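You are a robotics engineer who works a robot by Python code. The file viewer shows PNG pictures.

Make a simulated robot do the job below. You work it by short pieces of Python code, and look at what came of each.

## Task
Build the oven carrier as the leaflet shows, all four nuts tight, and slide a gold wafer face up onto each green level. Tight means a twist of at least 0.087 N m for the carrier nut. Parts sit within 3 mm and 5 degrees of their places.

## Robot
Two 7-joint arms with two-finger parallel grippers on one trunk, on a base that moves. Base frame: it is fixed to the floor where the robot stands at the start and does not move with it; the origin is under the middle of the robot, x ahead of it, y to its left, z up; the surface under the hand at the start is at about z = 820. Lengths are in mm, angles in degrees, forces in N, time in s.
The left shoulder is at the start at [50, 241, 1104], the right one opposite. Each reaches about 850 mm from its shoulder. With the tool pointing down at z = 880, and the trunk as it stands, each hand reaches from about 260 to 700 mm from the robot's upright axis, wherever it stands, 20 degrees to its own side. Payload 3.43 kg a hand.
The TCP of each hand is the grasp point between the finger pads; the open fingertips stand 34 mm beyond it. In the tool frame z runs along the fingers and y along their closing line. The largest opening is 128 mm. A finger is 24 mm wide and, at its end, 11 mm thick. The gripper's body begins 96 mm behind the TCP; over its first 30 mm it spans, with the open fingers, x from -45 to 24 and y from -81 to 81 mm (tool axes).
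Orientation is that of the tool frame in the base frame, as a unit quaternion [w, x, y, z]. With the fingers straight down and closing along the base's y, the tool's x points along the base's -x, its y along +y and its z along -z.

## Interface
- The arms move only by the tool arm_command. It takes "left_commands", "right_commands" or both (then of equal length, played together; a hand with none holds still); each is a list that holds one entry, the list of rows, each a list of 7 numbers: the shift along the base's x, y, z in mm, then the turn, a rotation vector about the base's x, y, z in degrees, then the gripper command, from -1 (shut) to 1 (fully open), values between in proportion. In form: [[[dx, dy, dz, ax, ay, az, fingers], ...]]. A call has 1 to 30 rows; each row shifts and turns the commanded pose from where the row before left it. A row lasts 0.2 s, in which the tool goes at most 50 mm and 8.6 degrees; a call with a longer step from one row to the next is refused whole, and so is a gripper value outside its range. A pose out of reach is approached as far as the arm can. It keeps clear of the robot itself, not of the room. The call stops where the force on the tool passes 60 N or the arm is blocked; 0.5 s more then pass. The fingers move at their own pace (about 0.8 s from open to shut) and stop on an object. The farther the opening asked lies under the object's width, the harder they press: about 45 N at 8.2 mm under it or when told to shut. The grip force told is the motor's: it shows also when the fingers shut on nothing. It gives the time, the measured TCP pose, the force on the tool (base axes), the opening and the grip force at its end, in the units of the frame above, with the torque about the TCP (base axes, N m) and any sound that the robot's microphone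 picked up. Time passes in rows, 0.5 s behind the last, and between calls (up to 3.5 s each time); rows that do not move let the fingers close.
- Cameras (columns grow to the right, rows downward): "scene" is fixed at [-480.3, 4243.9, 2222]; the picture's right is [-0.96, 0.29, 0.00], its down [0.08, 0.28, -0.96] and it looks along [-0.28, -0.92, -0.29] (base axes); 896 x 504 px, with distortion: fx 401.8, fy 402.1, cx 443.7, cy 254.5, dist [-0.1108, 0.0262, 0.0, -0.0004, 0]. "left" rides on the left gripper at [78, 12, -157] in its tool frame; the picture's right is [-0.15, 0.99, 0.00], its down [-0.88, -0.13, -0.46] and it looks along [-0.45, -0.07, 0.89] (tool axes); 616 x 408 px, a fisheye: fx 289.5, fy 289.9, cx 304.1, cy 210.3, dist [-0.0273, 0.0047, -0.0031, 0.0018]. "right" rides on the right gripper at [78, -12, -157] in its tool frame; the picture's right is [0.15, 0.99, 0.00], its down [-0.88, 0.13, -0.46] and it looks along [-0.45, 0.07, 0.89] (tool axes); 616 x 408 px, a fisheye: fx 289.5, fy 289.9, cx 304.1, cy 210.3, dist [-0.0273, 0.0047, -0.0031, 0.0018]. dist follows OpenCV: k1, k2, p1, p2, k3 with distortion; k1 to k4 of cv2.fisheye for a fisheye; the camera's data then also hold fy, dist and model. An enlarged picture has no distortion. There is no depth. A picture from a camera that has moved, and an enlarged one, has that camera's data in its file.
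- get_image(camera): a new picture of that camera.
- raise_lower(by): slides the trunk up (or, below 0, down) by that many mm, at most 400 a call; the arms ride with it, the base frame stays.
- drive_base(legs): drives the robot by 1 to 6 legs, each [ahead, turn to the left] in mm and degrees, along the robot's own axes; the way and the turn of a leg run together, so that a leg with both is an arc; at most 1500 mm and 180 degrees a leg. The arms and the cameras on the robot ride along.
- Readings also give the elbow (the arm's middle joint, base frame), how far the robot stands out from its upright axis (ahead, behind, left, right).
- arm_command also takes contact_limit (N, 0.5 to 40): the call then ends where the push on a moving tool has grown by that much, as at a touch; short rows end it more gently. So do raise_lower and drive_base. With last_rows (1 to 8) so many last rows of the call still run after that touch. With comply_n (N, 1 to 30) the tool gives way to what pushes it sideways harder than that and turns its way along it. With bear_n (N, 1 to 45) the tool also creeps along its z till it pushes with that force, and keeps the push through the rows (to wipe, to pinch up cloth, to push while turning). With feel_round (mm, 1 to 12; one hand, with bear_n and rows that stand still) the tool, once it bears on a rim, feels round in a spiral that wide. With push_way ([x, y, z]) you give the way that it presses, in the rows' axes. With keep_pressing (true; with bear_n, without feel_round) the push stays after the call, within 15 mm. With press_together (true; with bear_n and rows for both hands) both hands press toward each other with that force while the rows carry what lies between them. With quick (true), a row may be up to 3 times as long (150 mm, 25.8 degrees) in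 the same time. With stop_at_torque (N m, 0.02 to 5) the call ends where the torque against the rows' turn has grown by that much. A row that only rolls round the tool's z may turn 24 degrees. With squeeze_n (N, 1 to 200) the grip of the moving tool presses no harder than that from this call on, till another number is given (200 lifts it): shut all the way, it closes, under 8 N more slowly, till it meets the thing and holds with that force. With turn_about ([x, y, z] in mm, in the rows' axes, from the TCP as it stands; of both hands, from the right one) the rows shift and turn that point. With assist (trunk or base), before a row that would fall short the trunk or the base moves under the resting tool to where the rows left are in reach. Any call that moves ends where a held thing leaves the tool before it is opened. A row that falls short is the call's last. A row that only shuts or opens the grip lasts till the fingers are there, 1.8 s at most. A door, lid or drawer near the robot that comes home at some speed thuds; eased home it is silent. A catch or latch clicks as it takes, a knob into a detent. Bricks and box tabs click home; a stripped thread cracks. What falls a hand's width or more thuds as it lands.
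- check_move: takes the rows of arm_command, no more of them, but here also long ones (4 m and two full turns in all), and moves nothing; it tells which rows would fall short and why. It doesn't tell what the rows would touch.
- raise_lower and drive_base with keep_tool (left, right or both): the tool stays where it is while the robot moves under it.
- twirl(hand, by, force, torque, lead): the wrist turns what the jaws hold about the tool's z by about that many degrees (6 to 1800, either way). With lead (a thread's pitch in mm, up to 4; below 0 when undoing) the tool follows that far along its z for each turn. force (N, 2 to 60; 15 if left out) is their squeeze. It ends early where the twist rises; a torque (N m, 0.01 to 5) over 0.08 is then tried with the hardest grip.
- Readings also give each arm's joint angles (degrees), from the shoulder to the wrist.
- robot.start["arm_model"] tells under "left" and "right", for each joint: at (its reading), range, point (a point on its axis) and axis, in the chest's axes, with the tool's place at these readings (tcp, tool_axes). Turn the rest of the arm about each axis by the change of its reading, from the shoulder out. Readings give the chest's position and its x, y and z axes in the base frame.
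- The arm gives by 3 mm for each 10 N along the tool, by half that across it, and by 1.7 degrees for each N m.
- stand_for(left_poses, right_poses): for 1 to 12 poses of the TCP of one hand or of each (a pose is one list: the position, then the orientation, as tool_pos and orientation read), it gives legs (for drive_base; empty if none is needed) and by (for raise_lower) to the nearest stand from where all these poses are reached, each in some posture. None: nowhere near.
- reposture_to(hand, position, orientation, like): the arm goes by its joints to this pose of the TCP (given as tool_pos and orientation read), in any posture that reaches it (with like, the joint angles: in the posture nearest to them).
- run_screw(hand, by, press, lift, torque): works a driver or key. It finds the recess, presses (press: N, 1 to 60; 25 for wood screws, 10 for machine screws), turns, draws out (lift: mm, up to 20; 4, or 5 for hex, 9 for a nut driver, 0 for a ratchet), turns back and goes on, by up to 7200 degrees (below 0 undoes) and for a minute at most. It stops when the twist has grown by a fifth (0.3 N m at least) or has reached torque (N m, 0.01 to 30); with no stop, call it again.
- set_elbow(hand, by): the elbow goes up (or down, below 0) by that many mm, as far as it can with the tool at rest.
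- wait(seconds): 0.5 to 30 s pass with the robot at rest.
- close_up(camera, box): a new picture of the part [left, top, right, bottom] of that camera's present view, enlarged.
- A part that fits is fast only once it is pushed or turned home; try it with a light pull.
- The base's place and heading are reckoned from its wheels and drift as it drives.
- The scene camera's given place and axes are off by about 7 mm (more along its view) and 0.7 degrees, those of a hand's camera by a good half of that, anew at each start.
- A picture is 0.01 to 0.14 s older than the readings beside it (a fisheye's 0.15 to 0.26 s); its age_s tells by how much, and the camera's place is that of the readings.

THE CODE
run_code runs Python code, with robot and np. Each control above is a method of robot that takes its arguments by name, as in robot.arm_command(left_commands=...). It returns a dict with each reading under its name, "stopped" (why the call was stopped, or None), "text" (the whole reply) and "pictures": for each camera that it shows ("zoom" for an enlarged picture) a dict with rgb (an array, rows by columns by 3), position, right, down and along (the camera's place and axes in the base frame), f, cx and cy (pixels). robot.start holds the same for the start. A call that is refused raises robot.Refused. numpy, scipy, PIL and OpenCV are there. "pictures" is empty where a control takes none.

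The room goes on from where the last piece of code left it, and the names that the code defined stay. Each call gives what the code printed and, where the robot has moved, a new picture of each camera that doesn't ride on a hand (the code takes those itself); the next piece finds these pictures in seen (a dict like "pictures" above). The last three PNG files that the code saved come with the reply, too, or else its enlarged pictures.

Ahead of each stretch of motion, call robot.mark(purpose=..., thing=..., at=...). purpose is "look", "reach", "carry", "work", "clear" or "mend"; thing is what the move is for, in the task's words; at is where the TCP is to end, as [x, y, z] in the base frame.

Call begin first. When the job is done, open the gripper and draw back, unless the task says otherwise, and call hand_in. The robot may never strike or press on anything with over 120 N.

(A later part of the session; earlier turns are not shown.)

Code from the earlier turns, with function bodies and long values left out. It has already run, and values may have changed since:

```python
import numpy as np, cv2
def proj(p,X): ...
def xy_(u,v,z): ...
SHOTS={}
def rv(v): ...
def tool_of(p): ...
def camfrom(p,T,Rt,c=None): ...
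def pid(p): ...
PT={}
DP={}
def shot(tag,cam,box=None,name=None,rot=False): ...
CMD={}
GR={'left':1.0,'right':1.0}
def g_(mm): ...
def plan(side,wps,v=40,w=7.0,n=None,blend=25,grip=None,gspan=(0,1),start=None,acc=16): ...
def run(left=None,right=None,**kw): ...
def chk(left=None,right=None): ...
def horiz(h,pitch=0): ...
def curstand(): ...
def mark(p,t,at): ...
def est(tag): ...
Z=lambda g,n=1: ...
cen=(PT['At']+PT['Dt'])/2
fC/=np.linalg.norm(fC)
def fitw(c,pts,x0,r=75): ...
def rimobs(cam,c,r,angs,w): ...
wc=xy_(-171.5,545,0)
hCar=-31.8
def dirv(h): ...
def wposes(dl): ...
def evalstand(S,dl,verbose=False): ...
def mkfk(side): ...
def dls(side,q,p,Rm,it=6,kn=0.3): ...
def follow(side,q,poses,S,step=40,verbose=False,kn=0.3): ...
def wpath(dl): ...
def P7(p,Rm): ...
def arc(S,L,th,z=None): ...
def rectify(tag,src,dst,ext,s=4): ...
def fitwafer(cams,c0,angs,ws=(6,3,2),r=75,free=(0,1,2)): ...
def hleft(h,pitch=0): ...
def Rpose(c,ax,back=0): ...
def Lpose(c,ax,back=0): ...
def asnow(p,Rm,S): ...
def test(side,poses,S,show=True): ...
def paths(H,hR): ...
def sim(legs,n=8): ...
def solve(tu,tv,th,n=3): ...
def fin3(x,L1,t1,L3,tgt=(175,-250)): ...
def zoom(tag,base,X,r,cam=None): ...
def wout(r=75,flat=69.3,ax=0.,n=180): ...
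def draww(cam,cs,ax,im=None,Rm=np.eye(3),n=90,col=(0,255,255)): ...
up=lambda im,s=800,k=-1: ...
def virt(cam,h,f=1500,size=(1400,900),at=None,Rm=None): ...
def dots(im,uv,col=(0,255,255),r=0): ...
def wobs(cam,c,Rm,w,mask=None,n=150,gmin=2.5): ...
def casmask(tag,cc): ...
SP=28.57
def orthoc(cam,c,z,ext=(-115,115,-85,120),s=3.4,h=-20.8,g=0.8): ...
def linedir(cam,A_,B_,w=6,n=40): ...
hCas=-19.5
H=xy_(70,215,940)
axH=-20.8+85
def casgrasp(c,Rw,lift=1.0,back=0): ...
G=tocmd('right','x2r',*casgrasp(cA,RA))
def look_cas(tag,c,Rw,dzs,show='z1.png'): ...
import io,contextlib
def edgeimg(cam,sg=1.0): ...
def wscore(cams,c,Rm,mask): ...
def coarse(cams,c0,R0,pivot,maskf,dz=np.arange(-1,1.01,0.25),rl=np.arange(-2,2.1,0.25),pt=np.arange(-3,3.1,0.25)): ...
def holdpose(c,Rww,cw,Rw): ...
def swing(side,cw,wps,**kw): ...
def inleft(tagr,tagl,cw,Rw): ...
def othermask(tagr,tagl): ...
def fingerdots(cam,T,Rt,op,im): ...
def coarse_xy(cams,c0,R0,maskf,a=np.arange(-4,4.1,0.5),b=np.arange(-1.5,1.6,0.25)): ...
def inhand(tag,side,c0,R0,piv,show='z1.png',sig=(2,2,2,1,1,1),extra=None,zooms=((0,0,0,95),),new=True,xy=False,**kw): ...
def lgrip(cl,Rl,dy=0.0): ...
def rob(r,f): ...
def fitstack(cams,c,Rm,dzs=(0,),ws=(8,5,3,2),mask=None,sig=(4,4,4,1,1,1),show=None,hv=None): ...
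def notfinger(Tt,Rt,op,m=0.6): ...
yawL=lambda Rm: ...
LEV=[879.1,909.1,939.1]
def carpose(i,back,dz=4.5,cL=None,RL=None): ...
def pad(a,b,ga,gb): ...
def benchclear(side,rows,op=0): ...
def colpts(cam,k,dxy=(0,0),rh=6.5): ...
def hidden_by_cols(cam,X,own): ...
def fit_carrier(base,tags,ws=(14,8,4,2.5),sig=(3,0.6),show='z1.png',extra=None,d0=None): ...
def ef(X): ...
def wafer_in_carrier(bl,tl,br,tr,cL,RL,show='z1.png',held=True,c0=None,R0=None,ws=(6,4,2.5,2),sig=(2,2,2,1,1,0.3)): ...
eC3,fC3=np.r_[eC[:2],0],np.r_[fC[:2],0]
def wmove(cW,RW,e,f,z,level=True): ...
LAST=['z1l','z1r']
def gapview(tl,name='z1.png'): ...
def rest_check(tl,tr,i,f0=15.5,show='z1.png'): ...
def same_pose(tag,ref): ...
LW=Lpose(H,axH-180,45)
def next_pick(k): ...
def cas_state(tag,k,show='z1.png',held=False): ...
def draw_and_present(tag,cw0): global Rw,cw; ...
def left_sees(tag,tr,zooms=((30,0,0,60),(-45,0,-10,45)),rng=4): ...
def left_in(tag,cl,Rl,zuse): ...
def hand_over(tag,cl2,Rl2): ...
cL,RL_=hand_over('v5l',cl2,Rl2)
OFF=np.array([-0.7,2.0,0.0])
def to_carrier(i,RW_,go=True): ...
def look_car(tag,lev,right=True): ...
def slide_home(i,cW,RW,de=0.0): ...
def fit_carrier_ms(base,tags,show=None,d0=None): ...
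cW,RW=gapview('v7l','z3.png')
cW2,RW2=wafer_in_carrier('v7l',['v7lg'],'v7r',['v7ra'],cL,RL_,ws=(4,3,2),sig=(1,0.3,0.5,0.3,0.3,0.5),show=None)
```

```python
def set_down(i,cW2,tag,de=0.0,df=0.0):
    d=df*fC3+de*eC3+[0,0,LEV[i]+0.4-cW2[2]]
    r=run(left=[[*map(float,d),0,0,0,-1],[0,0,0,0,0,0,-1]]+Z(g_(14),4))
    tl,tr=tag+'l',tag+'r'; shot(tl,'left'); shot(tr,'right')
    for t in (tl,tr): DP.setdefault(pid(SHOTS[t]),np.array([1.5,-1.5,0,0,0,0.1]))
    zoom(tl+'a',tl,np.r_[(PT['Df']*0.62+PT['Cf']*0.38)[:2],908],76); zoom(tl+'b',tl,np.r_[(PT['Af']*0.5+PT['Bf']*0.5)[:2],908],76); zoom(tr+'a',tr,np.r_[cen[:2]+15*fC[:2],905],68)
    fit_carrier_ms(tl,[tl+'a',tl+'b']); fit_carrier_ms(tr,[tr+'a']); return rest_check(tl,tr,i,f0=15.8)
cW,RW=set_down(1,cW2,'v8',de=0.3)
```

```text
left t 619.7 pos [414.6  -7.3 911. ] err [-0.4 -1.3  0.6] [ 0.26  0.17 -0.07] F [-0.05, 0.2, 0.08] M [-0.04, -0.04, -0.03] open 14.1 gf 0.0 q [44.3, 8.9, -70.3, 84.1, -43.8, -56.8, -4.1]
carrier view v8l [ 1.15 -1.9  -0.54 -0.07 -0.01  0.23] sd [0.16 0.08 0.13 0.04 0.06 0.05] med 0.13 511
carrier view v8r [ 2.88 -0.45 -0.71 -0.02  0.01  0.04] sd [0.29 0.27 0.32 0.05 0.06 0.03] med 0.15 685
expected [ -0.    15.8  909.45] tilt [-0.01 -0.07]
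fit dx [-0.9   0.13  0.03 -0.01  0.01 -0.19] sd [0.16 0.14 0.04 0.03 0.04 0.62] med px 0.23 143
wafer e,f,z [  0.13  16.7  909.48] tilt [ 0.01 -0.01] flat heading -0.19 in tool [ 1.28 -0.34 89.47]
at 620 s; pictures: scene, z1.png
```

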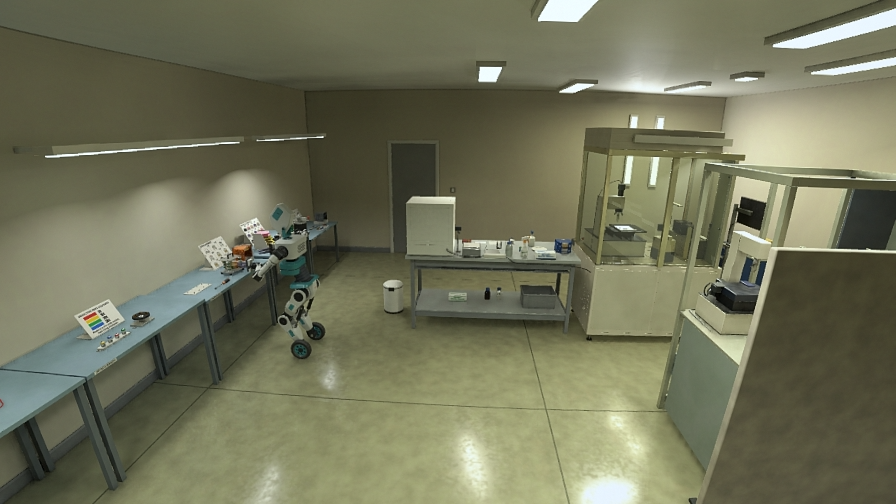

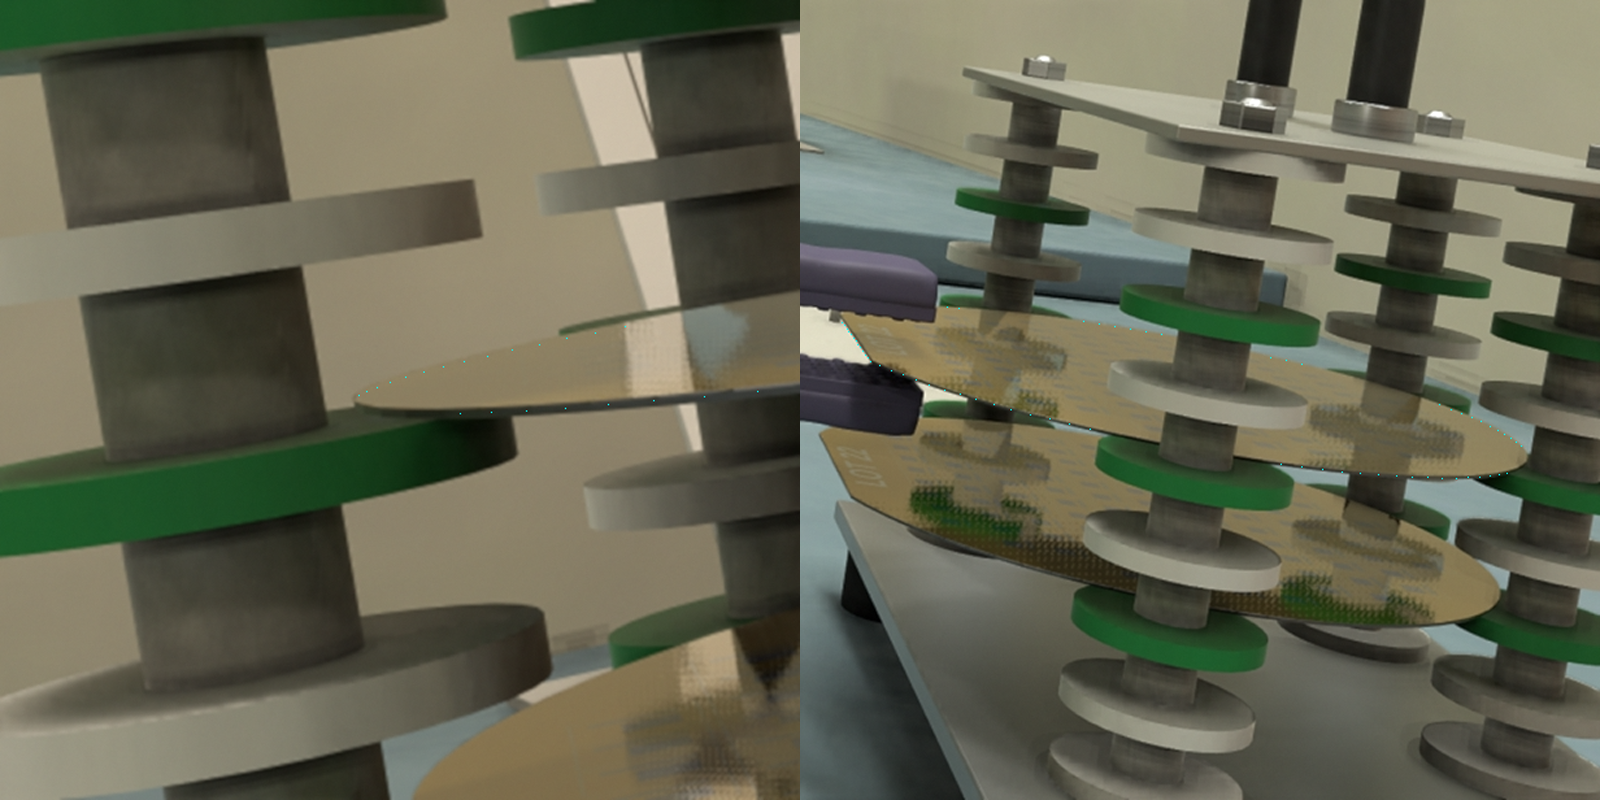

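```python
def next_pick(k,dz,op):
    Gk=(G[0]+[0,0,dz+SP*k],G[1]); Gk0=(Gk[0]-42*dirv(hCas),G[1])
    p0,R0=CMD['left']; ll=plan('left',[(p0-50*fC3,None),LW],v=28,w=6,acc=8,blend=25,grip=g_(18),gspan=(0.4,0.9))+Z(g_(18),1)
    rr=plan('right',[Gk0,Gk],v=22,w=5,acc=6,blend=22,grip=g_(op),gspan=(0,0.4))+Z(g_(op),2); ll,rr=pad(ll,rr,g_(18),g_(op))
    print(len(ll),'bench',benchclear('left',ll,14))
    c=np.r_[wc[:2],Gk[0][2]]; test('right',[Gk0,Gk,(Gk[0]-160*dirv(hCas),G[1]),Rpose(H,axH),Rpose(H,axH,50)],curstand())
    r=chk(left=ll,right=rr)
    if 'every row is in reach' not in r['text']: return
    mark('reach','gold wafer',Gk[0]); return run(left=ll,right=rr)
r=next_pick(2,1.1,13)
if r: ct,Rt_=cas_state('u1',2)
```

```text
21 bench 17.7
right every row is in reach
every row is in reach
left t 624.4 pos [279.4 109.8 939.2] err [-0.2 -1.3 -0.8] [ 0.06 -0.1  -0.12] F [-0.5, -1.1, -0.6] M [0.02, 0.01, -0.04] open 23.0 gf 0.1 q [41.3, 38.0, -50.3, 86.6, -37.7, 58.0, 2.1]
right t 624.4 pos [ 363.8 -321.5  975.5] err [0.6 1.3 0.6] [-0.05 -0.07  0.03] F [-0.4, -0.2, 0.5] M [-0.02, 0.03, 0.0] open 14.0 gf 0.0 q [81.2, 57.4, -105.1, 89.9, -36.2, -38.8, 37.9]
fit dx [ 0.39  0.28 -0.32 -0.06 -0.37 -0.03] sd [1.32 0.95 0.09 0.05 0.03 0.99] med px 0.12 163
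wafer (or its slot) in tool [ 0.2   1.07 90.32] normal in tool (deg) [-0.07 -0.  ]
at 624 s; pictures: scene, z1.png
```

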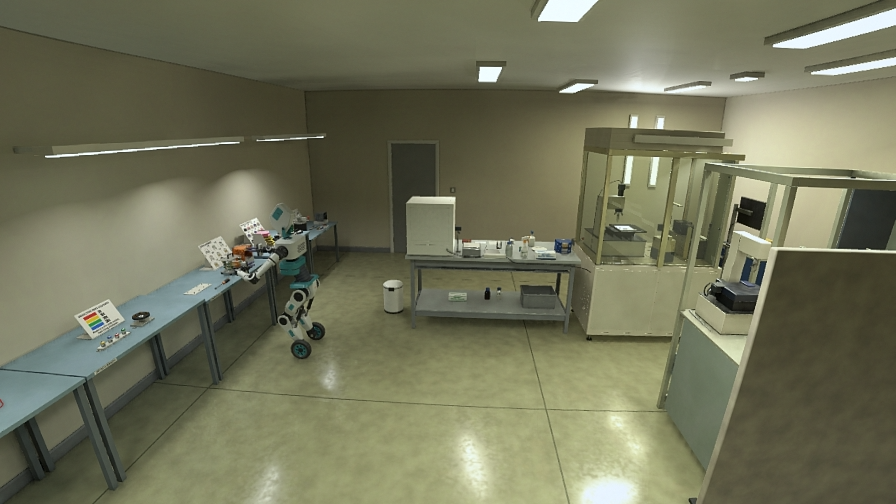

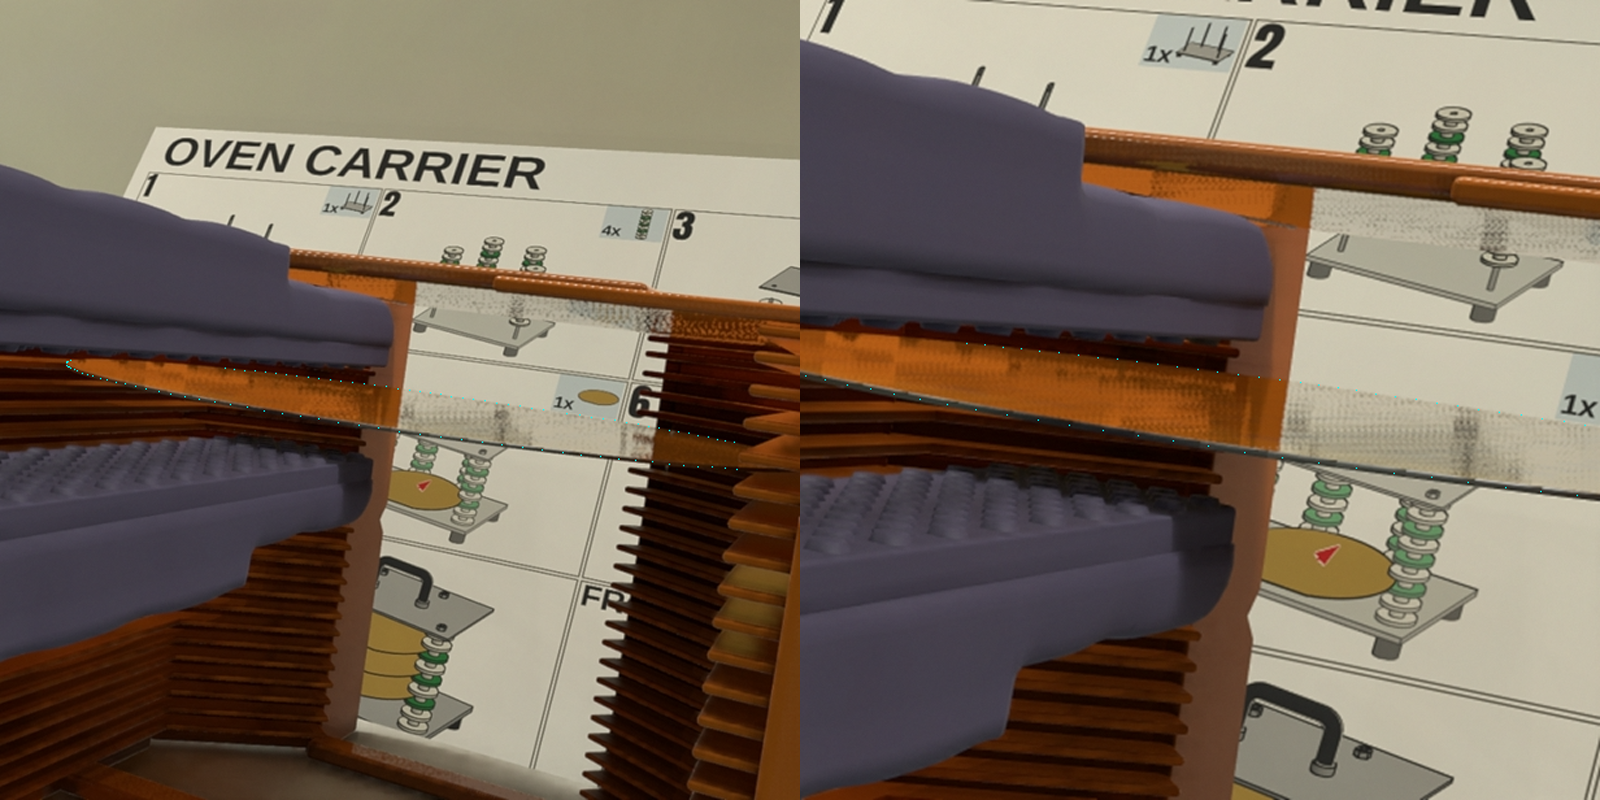

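```python
r=run(right=[[0,0,0,0,0,0,-1]]+Z(-1,3))
if np.linalg.norm(r['right_mean force'])<2.5 and r['right_grip_force']>30:
    if draw_and_present('u3',ct): cl,Rl=left_sees('u3l','u3b')
```

```text
right t 625.8 pos [ 363.8 -321.6  975.1] err [0.6 1.2 0.2] [ 0.13 -0.04  0.09] F [-0.06, 0.11, 0.28] M [0.07, 0.09, -0.02] open 0.1 gf 42.1 q [81.3, 57.4, -105.1, 89.9, -35.9, -38.7, 37.7]
right t 630.7 pos [ 269.2 -287.8  974.7] err [0.3 1.6 0.3] [ 0.13 -0.04  0.09] F [-0.14, 0.2, 0.03] M [0.03, 0.05, 0.01] open 0.1 gf 42.3 q [77.8, 72.6, -104.9, 112.8, -37.8, -46.6, 32.3]
coarse [(984.15, -0.6, -0.9, 0.25), (978.43, -0.6, -0.6, 1.0), (978.04, -0.3, -0.9, 0.25)]
fit dx [ 0.02  0.07 -0.04  0.07  0.02 -0.01] sd [0.7  0.18 0.07 0.08 0.04 0.3 ] med px 0.24 113
wafer in tool [ 0.12 -1.24 90.33] roll,pitch (deg) [-0.53 -0.88]
every row is in reach
right t 635.4 pos [186.1 -89.7 942.4] err [-0.3  2.5  2.3] [-0.08 -0.05 -0.04] F [0.03, 0.49, 0.03] M [-0.01, 0.0, 0.0] open 0.1 gf 41.6 q [86.4, 64.4, -119.0, 87.7, -165.0, -65.8, 145.1]
coarse [(1021.89, -0.6, -0.6, 0.5), (1011.06, -0.9, -0.6, 0.25), (1010.17, -0.3, -0.6, 0.5)]
fit dx [ 0.03 -0.02 -0.18  0.11  0.04  0.01] sd [0.7  0.18 0.07 0.08 0.04 0.3 ] med px 0.25 113
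wafer in tool [ 0.13 -2.26 90.34] roll,pitch (deg) [-1.02 -1.45]
by the readings [ -0.98   2.71 130.93] yaw -1.97
coarse [(950.55, -0.3, -0.3, -0.4), (930.0, -0.0, -0.3, -0.4), (887.29, -0.3, -0.0, -0.4)]
coarse xy [(1021.1, 3.0, -0.25), (1018.38, 3.5, -0.25), (1017.22, 2.5, -0.25)]
fit dx [ 0.61 -0.42 -0.01  0.02  0.06 -0.  ] sd [0.57 0.2  0.03 0.03 0.03 0.3 ] med px 0.21 153
wafer in tool [ -1.56   2.04 133.16] roll,pitch (deg) [-0.83  0.52]
yaw -1.99
at 635 s; pictures: scene, z2.png, z1.png
```

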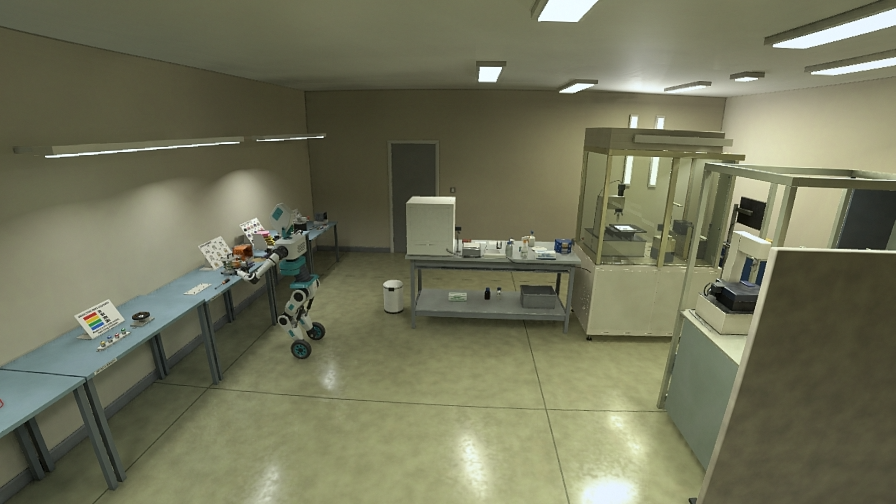

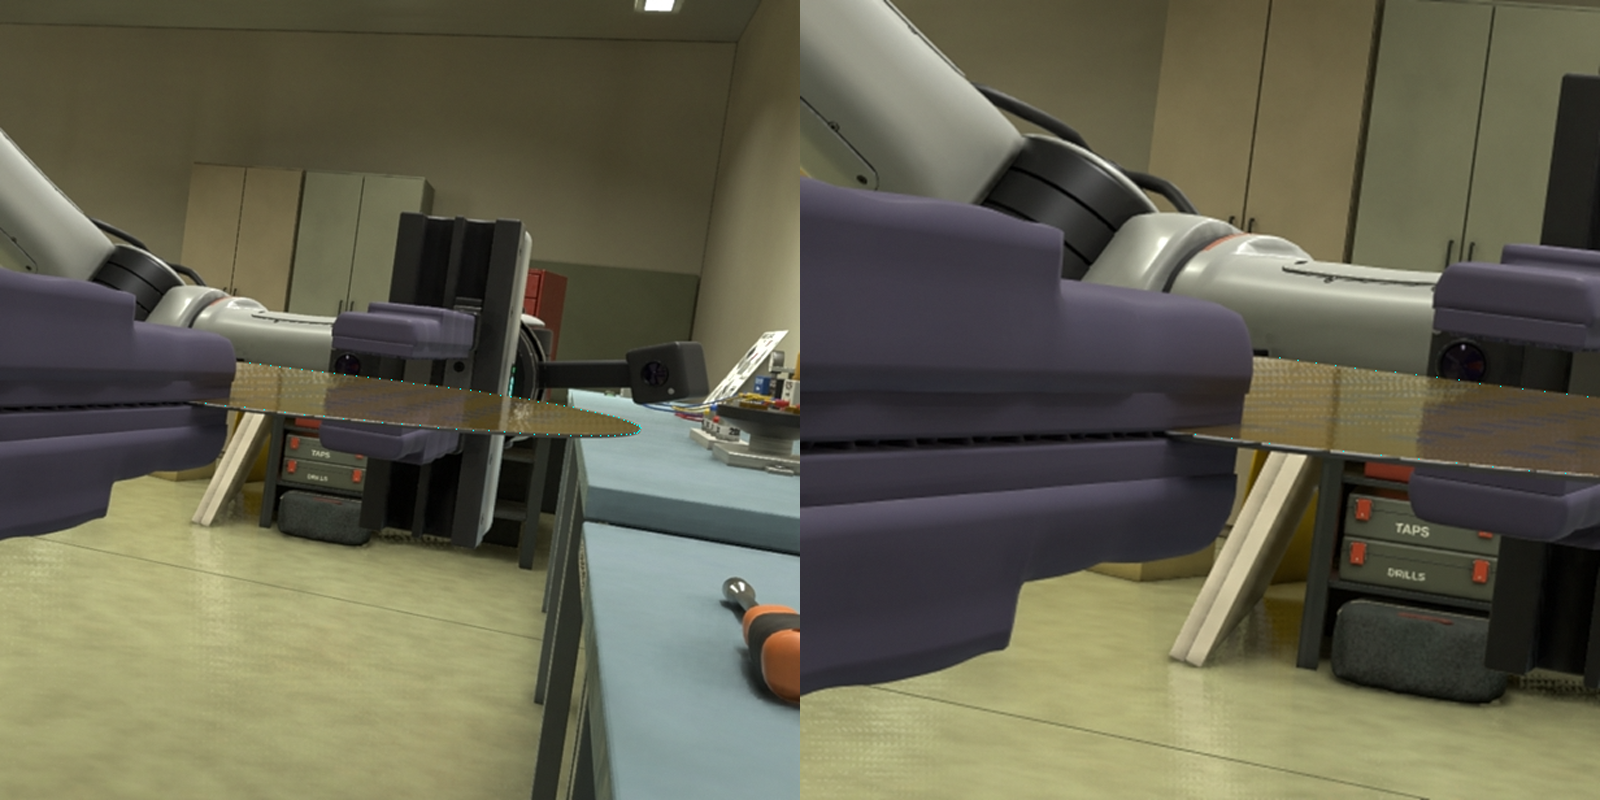

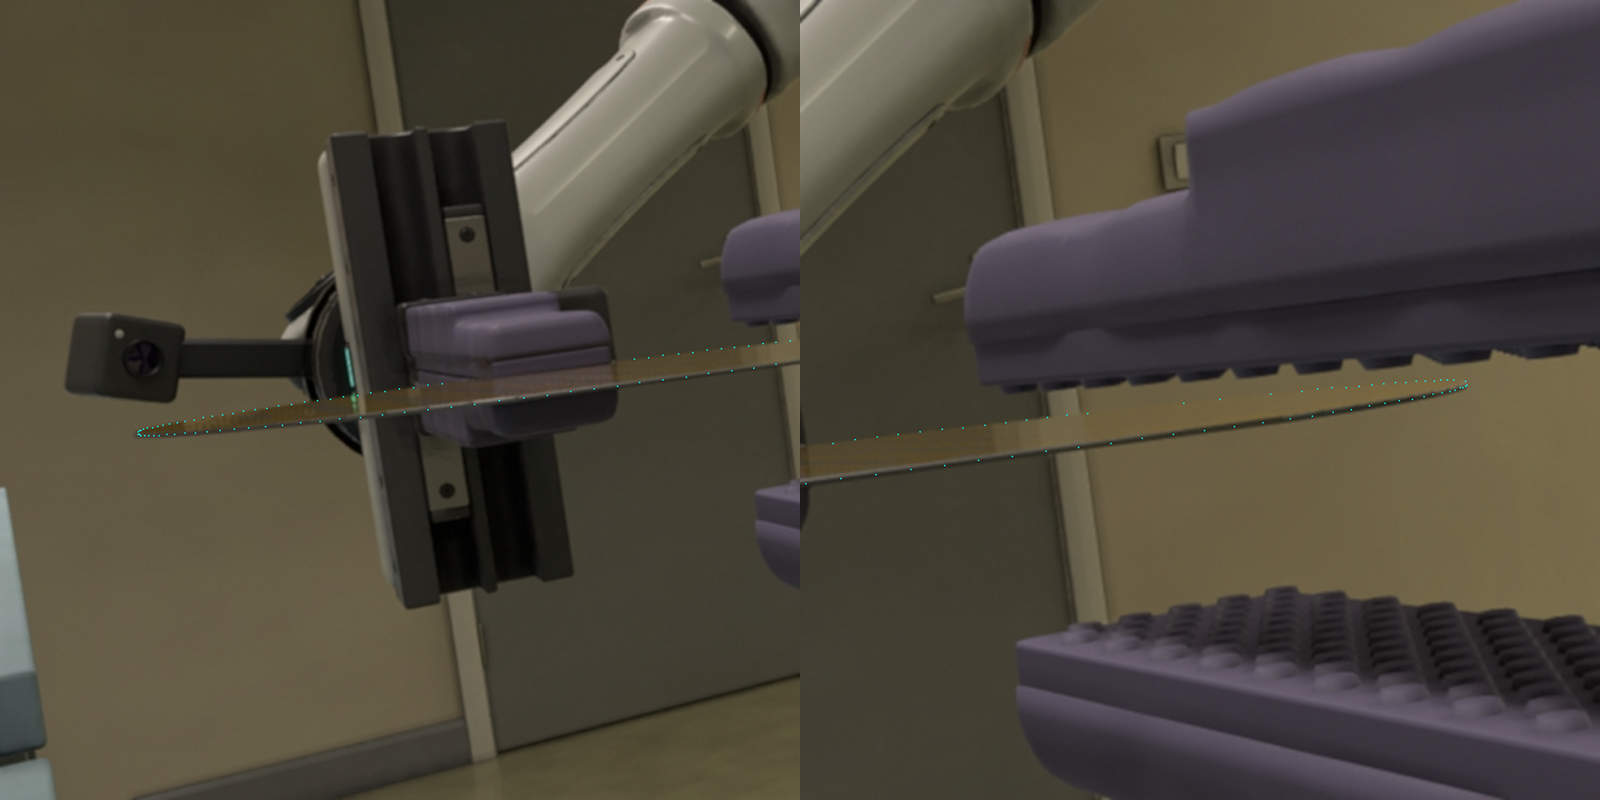

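```python
cl2,Rl2=left_in('u4',cl,Rl,132.8)
```

```text
[-19.4  -40.08   2.55] [ 0.14 -0.97  0.01]
left t 637.5 pos [260.2  70.9 940.8] err [-0.  -0.1 -1.7] [ 0.05 -0.06 -0.21] F [-0.02, 0.11, -0.29] M [0.01, -0.02, -0.01] open 18.4 gf 0.2 q [43.0, 33.7, -53.1, 87.9, -41.2, 52.7, 4.0]
by the readings [ 1.46  1.35 86.78] yaw -1.87
coarse [(988.09, -0.3, -0.3, -0.3), (965.53, -0.0, -0.3, -0.0), (933.0, -0.3, -0.0, -0.3)]
coarse xy [(1054.1, 0.5, 0.0), (1050.22, 1.0, 0.0), (1039.41, 0.0, 0.0)]
fit dx [-0.04 -0.01 -0.    0.01  0.03 -0.  ] sd [0.31 0.14 0.03 0.03 0.03 0.3 ] med px 0.18 150
wafer in tool [ 1.29  1.01 87.48] roll,pitch (deg) [0.05 0.03]
yaw -1.88
at 638 s; pictures: scene, z1.png
```

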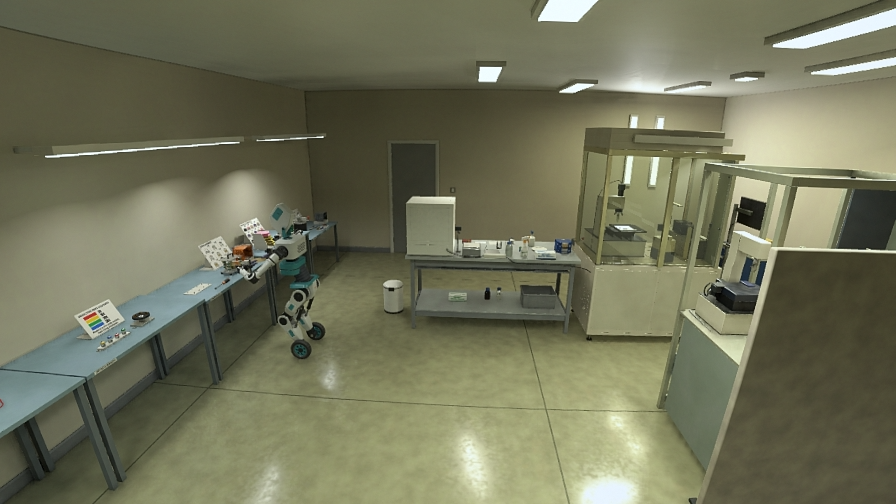

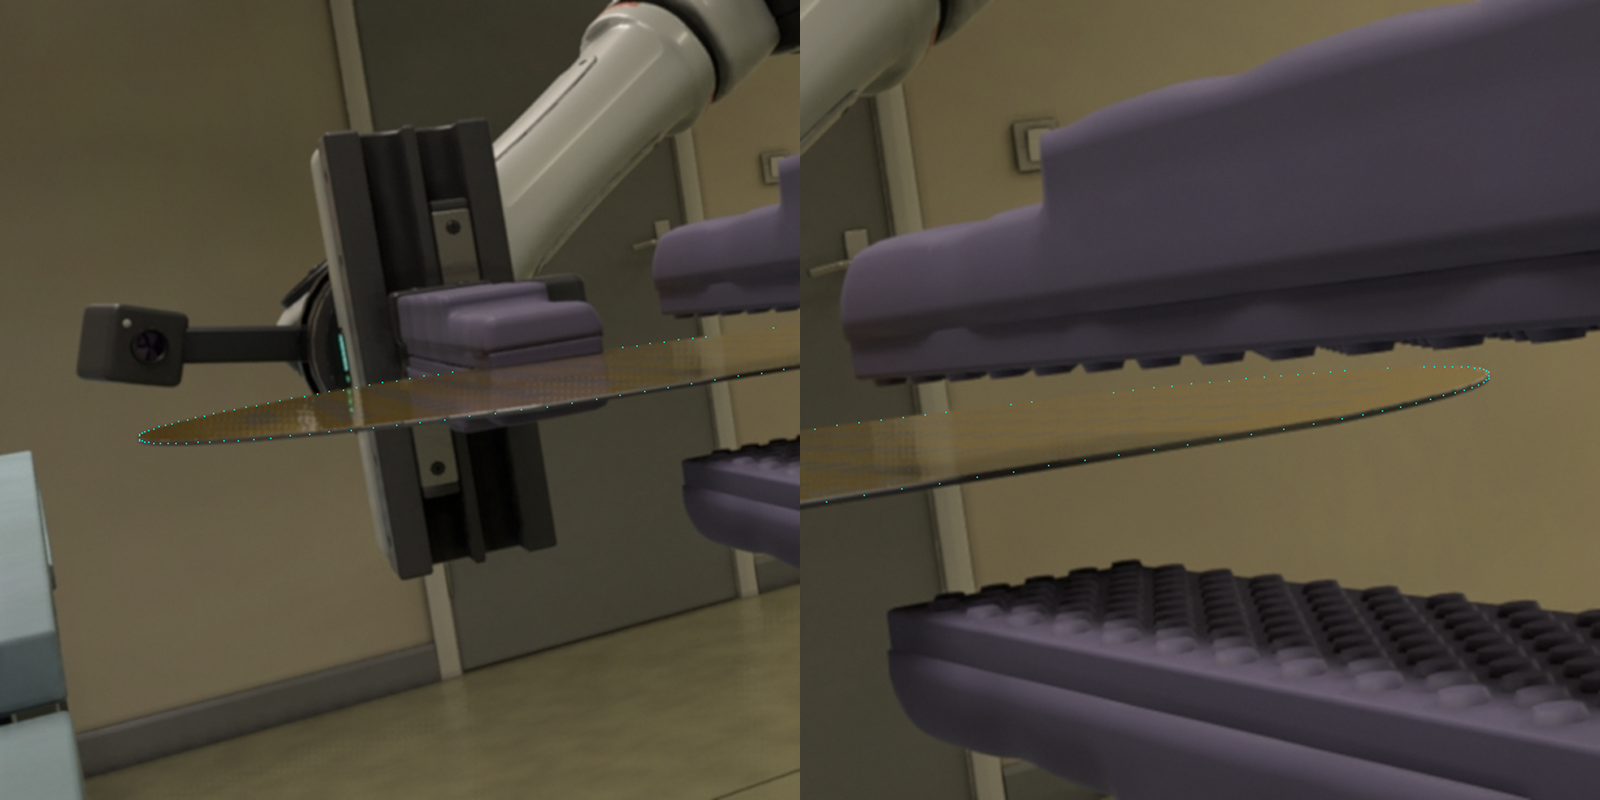

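```python
cL,RL_=hand_over('u5l',cl2,Rl2)
```

```text
left t 638.8 pos [259.7  70.5 943. ] err [-0.5 -0.5 -0.6] [ 0.04 -0.14  0.03] F [-0.09, -0.13, 0.11] M [0.01, -0.01, -0.02] open 0.1 gf 40.1 q [43.1, 33.8, -53.2, 88.2, -41.3, 52.5, 4.3]
right [-0.23, 0.07, -0.19] [-0.04, 0.01, 0.02]
right t 640.2 pos [186.2 -89.9 942. ] err [-0.2  2.3  1.9] [-0.1  -0.12 -0.11] F [-0.02, 0.01, 0.06] M [0.01, -0.01, 0.01] open 16.0 gf 0.1 q [86.4, 64.4, -119.0, 87.6, -165.0, -65.8, 145.1]
coarse [(666.38, 0.3, -0.0, 0.25), (666.33, 0.0, -0.0, 0.0), (637.38, 0.0, -0.3, 0.25)]
fit dx [-0.01  0.02 -0.18 -0.15 -0.1  -0.  ] sd [0.4  0.15 0.09 0.1  0.04 0.3 ] med px 0.25 83
wafer in tool [ 1.26  0.07 87.48] roll,pitch (deg) [0.2  0.13]
at 640 s; pictures: scene, z1.png
```

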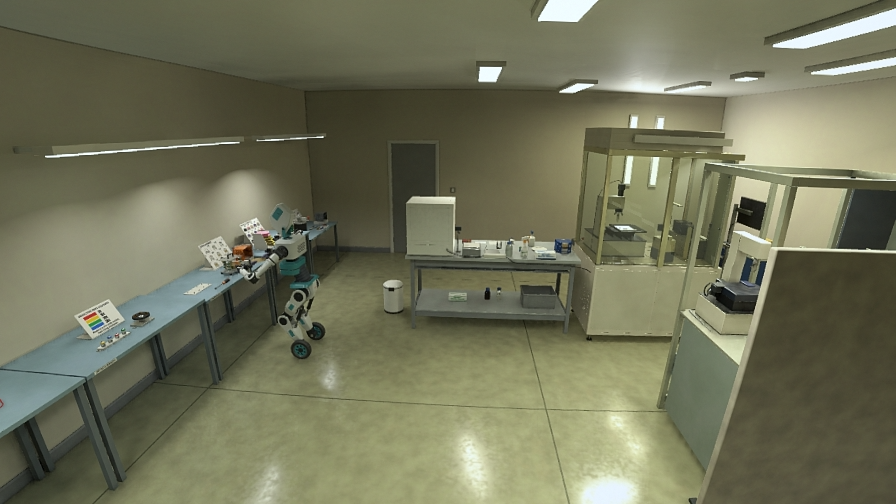

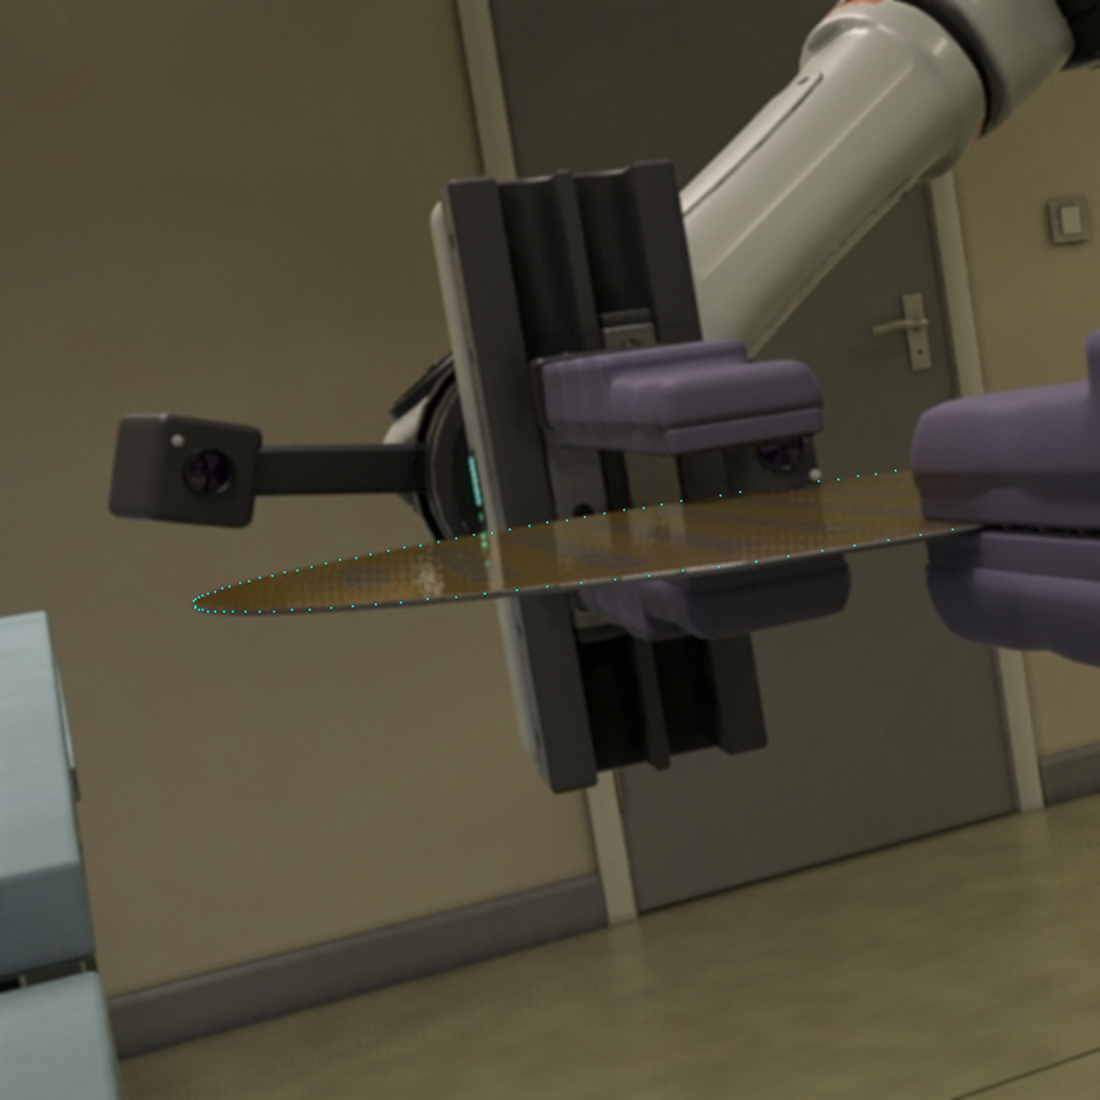

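```python
OFF=np.array([-0.7,2.0,1.2]); i=2
p0,R0=CMD['right']; RW_=(xy_(-115,265,1000),horiz(-20.8+58))
rr=plan('right',[(p0-45*R0[:,2],None),RW_],v=22,w=5,acc=8,blend=20,grip=1.0,gspan=(0.45,1.0))
P1=carpose(i,118,cL=cL,RL=RL_); P2=carpose(i,14.8+28,cL=cL,RL=RL_)
ll=Z(-1,4)+swing('left',cL,[(P1[0]+P1[1]@cL+OFF,P1[1]),(P2[0]+P2[1]@cL+OFF,P2[1])],v=32,w=6.5,acc=6,blend=26)+Z(-1,2)
ll,rr=pad(ll,rr,-1,1.0); print(len(ll),benchclear('left',ll),[round(r_[6],2) for r_ in rr[:12]],np.round(np.cumsum(np.array(rr)[:7,:3],0)@R0[:,2]))
r=chk(left=ll,right=rr)
if 'every row is in reach' in r['text']:
    mark('carry','gold wafer',carpose(i,0,0.4,cL=cL,RL=RL_)[0]+OFF); r=run(left=ll,right=rr)
    cW,RW=look_car('u6',939,right=False); gapview('u6l')
```

```text
27 67.8 [-0.75, -0.75, -0.75, -0.75, -0.59, -0.27, 0.05, 0.36, 0.68, 1.0, 1.0, 1.0] [ -5. -18. -37. -51. -59. -68. -76.]
every row is in reach
left t 645.7 pos [378.3  14.6 944.8] err [-0.8 -1.4  0.3] [ 0.09  0.04 -0.1 ] F [-0.22, 0.09, -0.19] M [0.0, 0.04, 0.02] open 0.1 gf 40.0 q [50.2, 14.6, -78.4, 98.2, -36.2, -69.1, -5.5]
right t 645.7 pos [ 207.5 -199.6 1001.6] err [0.6 2.  1.6] [-0.22  0.11 -0.08] F [0.06, 0.14, -0.18] M [-0.03, 0.0, 0.04] open 128.1 gf 0.1 q [95.4, 80.1, -118.3, 95.4, -158.8, -47.6, 148.4]
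carrier view u6l [ 0.47 -1.72 -0.43 -0.03 -0.02  0.26] sd [0.24 0.12 0.21 0.05 0.07 0.05] med 0.15 544
held wafer e,f,z [  0.79 -28.28 943.87] tilt [0.09 0.04] flat 0.13
at 646 s; pictures: scene, z2.png, z1.png
```

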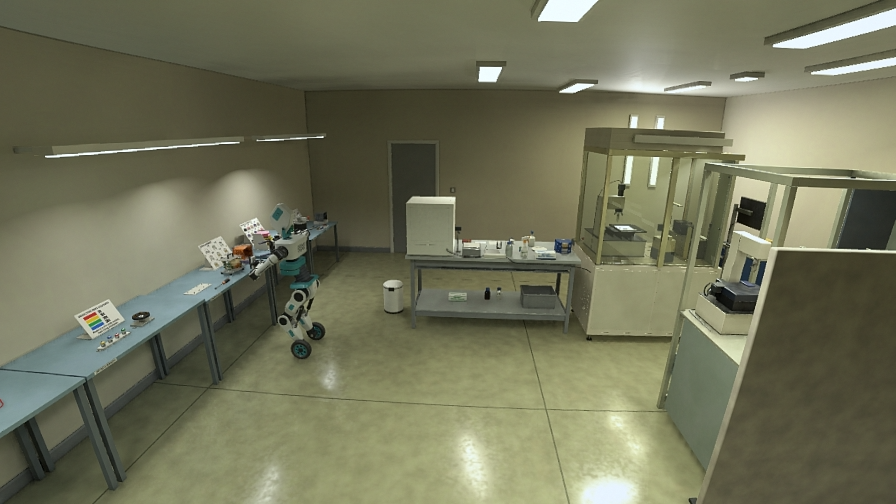

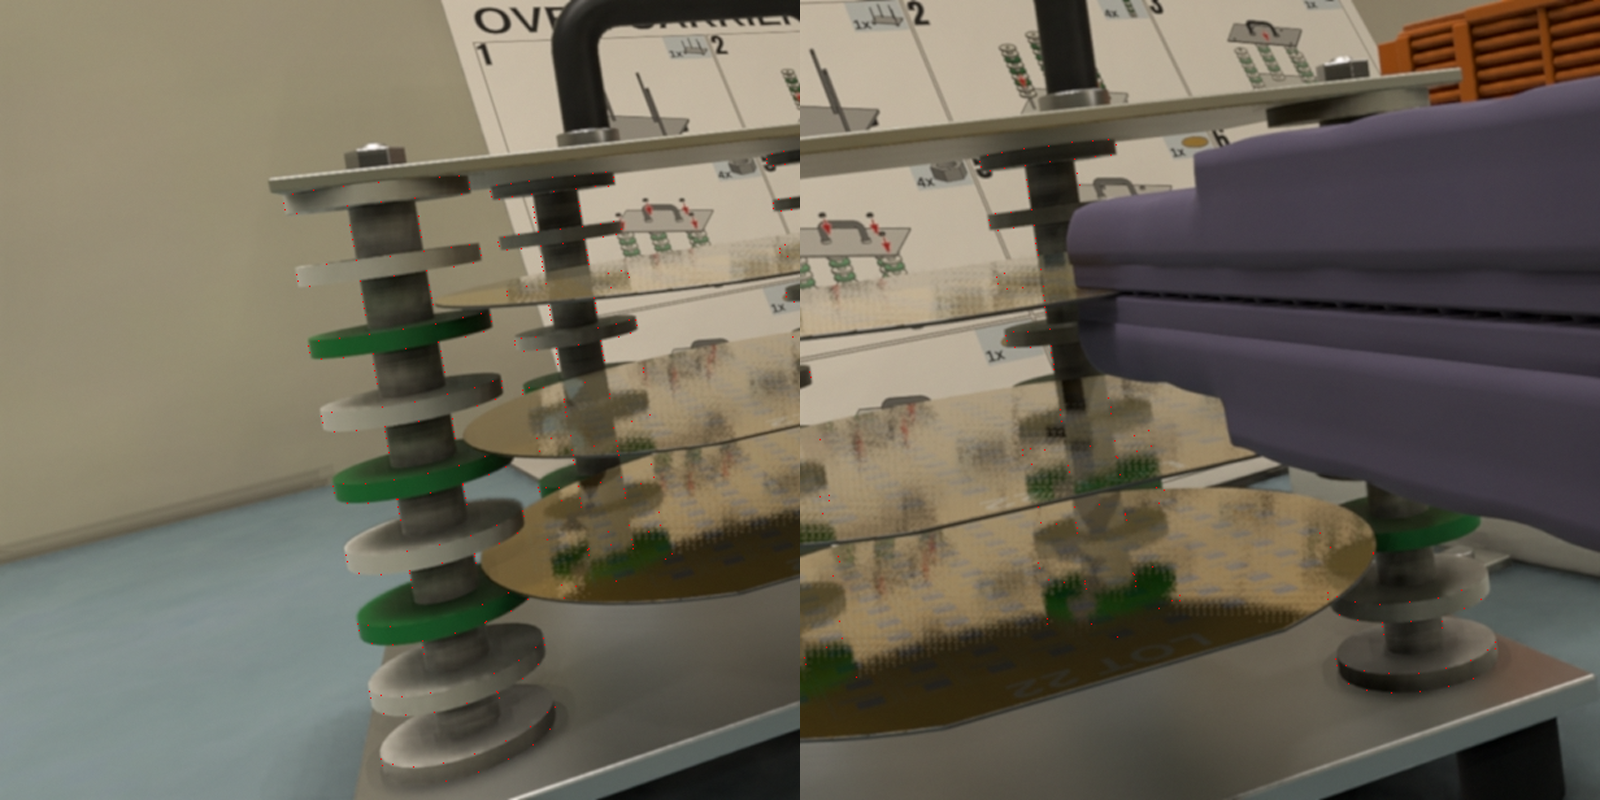

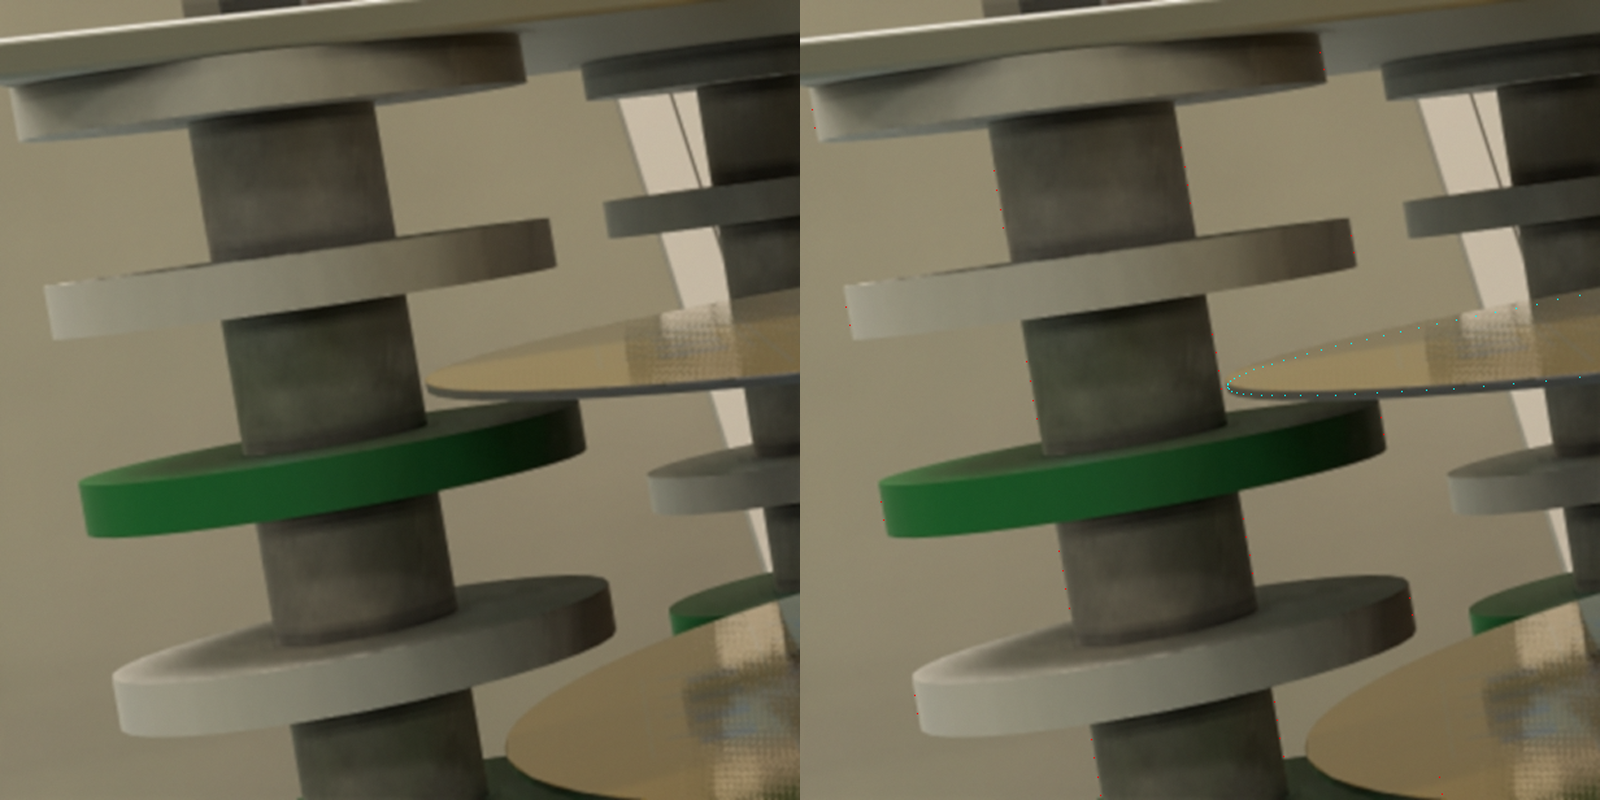

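```python
r=slide_home(2,cW+0.5*fC3,RW,0.3)
cW,RW=look_car('u7',939); gapview('u7l',None or 'z3.png')
cW2,RW2=wafer_in_carrier('u7l',['u7lg'],'u7r',['u7ra'],cL,RL_,ws=(4,3,2),sig=(1,0.3,0.5,0.3,0.3,0.5))
```

```text
14 40.7
left t 648.7 pos [415.9  -7.1 941.2] err [-0.1 -0.8  0.6] [ 0.09  0.04 -0.1 ] F [-0.31, -0.04, 0.04] M [0.0, 0.04, 0.02] open 0.1 gf 40.2 q [53.4, 11.4, -77.8, 88.0, -35.0, -63.2, -2.4]
carrier view u7l [ 0.68 -2.42 -1.06 -0.05 -0.04  0.28] sd [0.2  0.1  0.14 0.04 0.07 0.05] med 0.13 428
carrier view u7r [ 2.03 -1.43 -0.43 -0.15  0.11  0.08] sd [0.33 0.32 0.37 0.06 0.06 0.04] med 0.15 597
held wafer e,f,z [  0.4   15.28 940.16] tilt [0.08 0.02] flat 0.15
expected [  0.4   15.28 940.16] tilt [ 0.06 -0.04]
fit dx [ 0.69 -0.03 -0.33 -0.34  0.09  0.02] sd [0.26 0.07 0.06 0.05 0.04 0.48] med px 0.44 140
wafer e,f,z [  0.37  14.59 939.84] tilt [ 0.42 -0.06] flat heading 0.18 in tool [ 1.32 -0.25 86.79]
at 649 s; pictures: scene, z2.png, z3.png, z1.png
```

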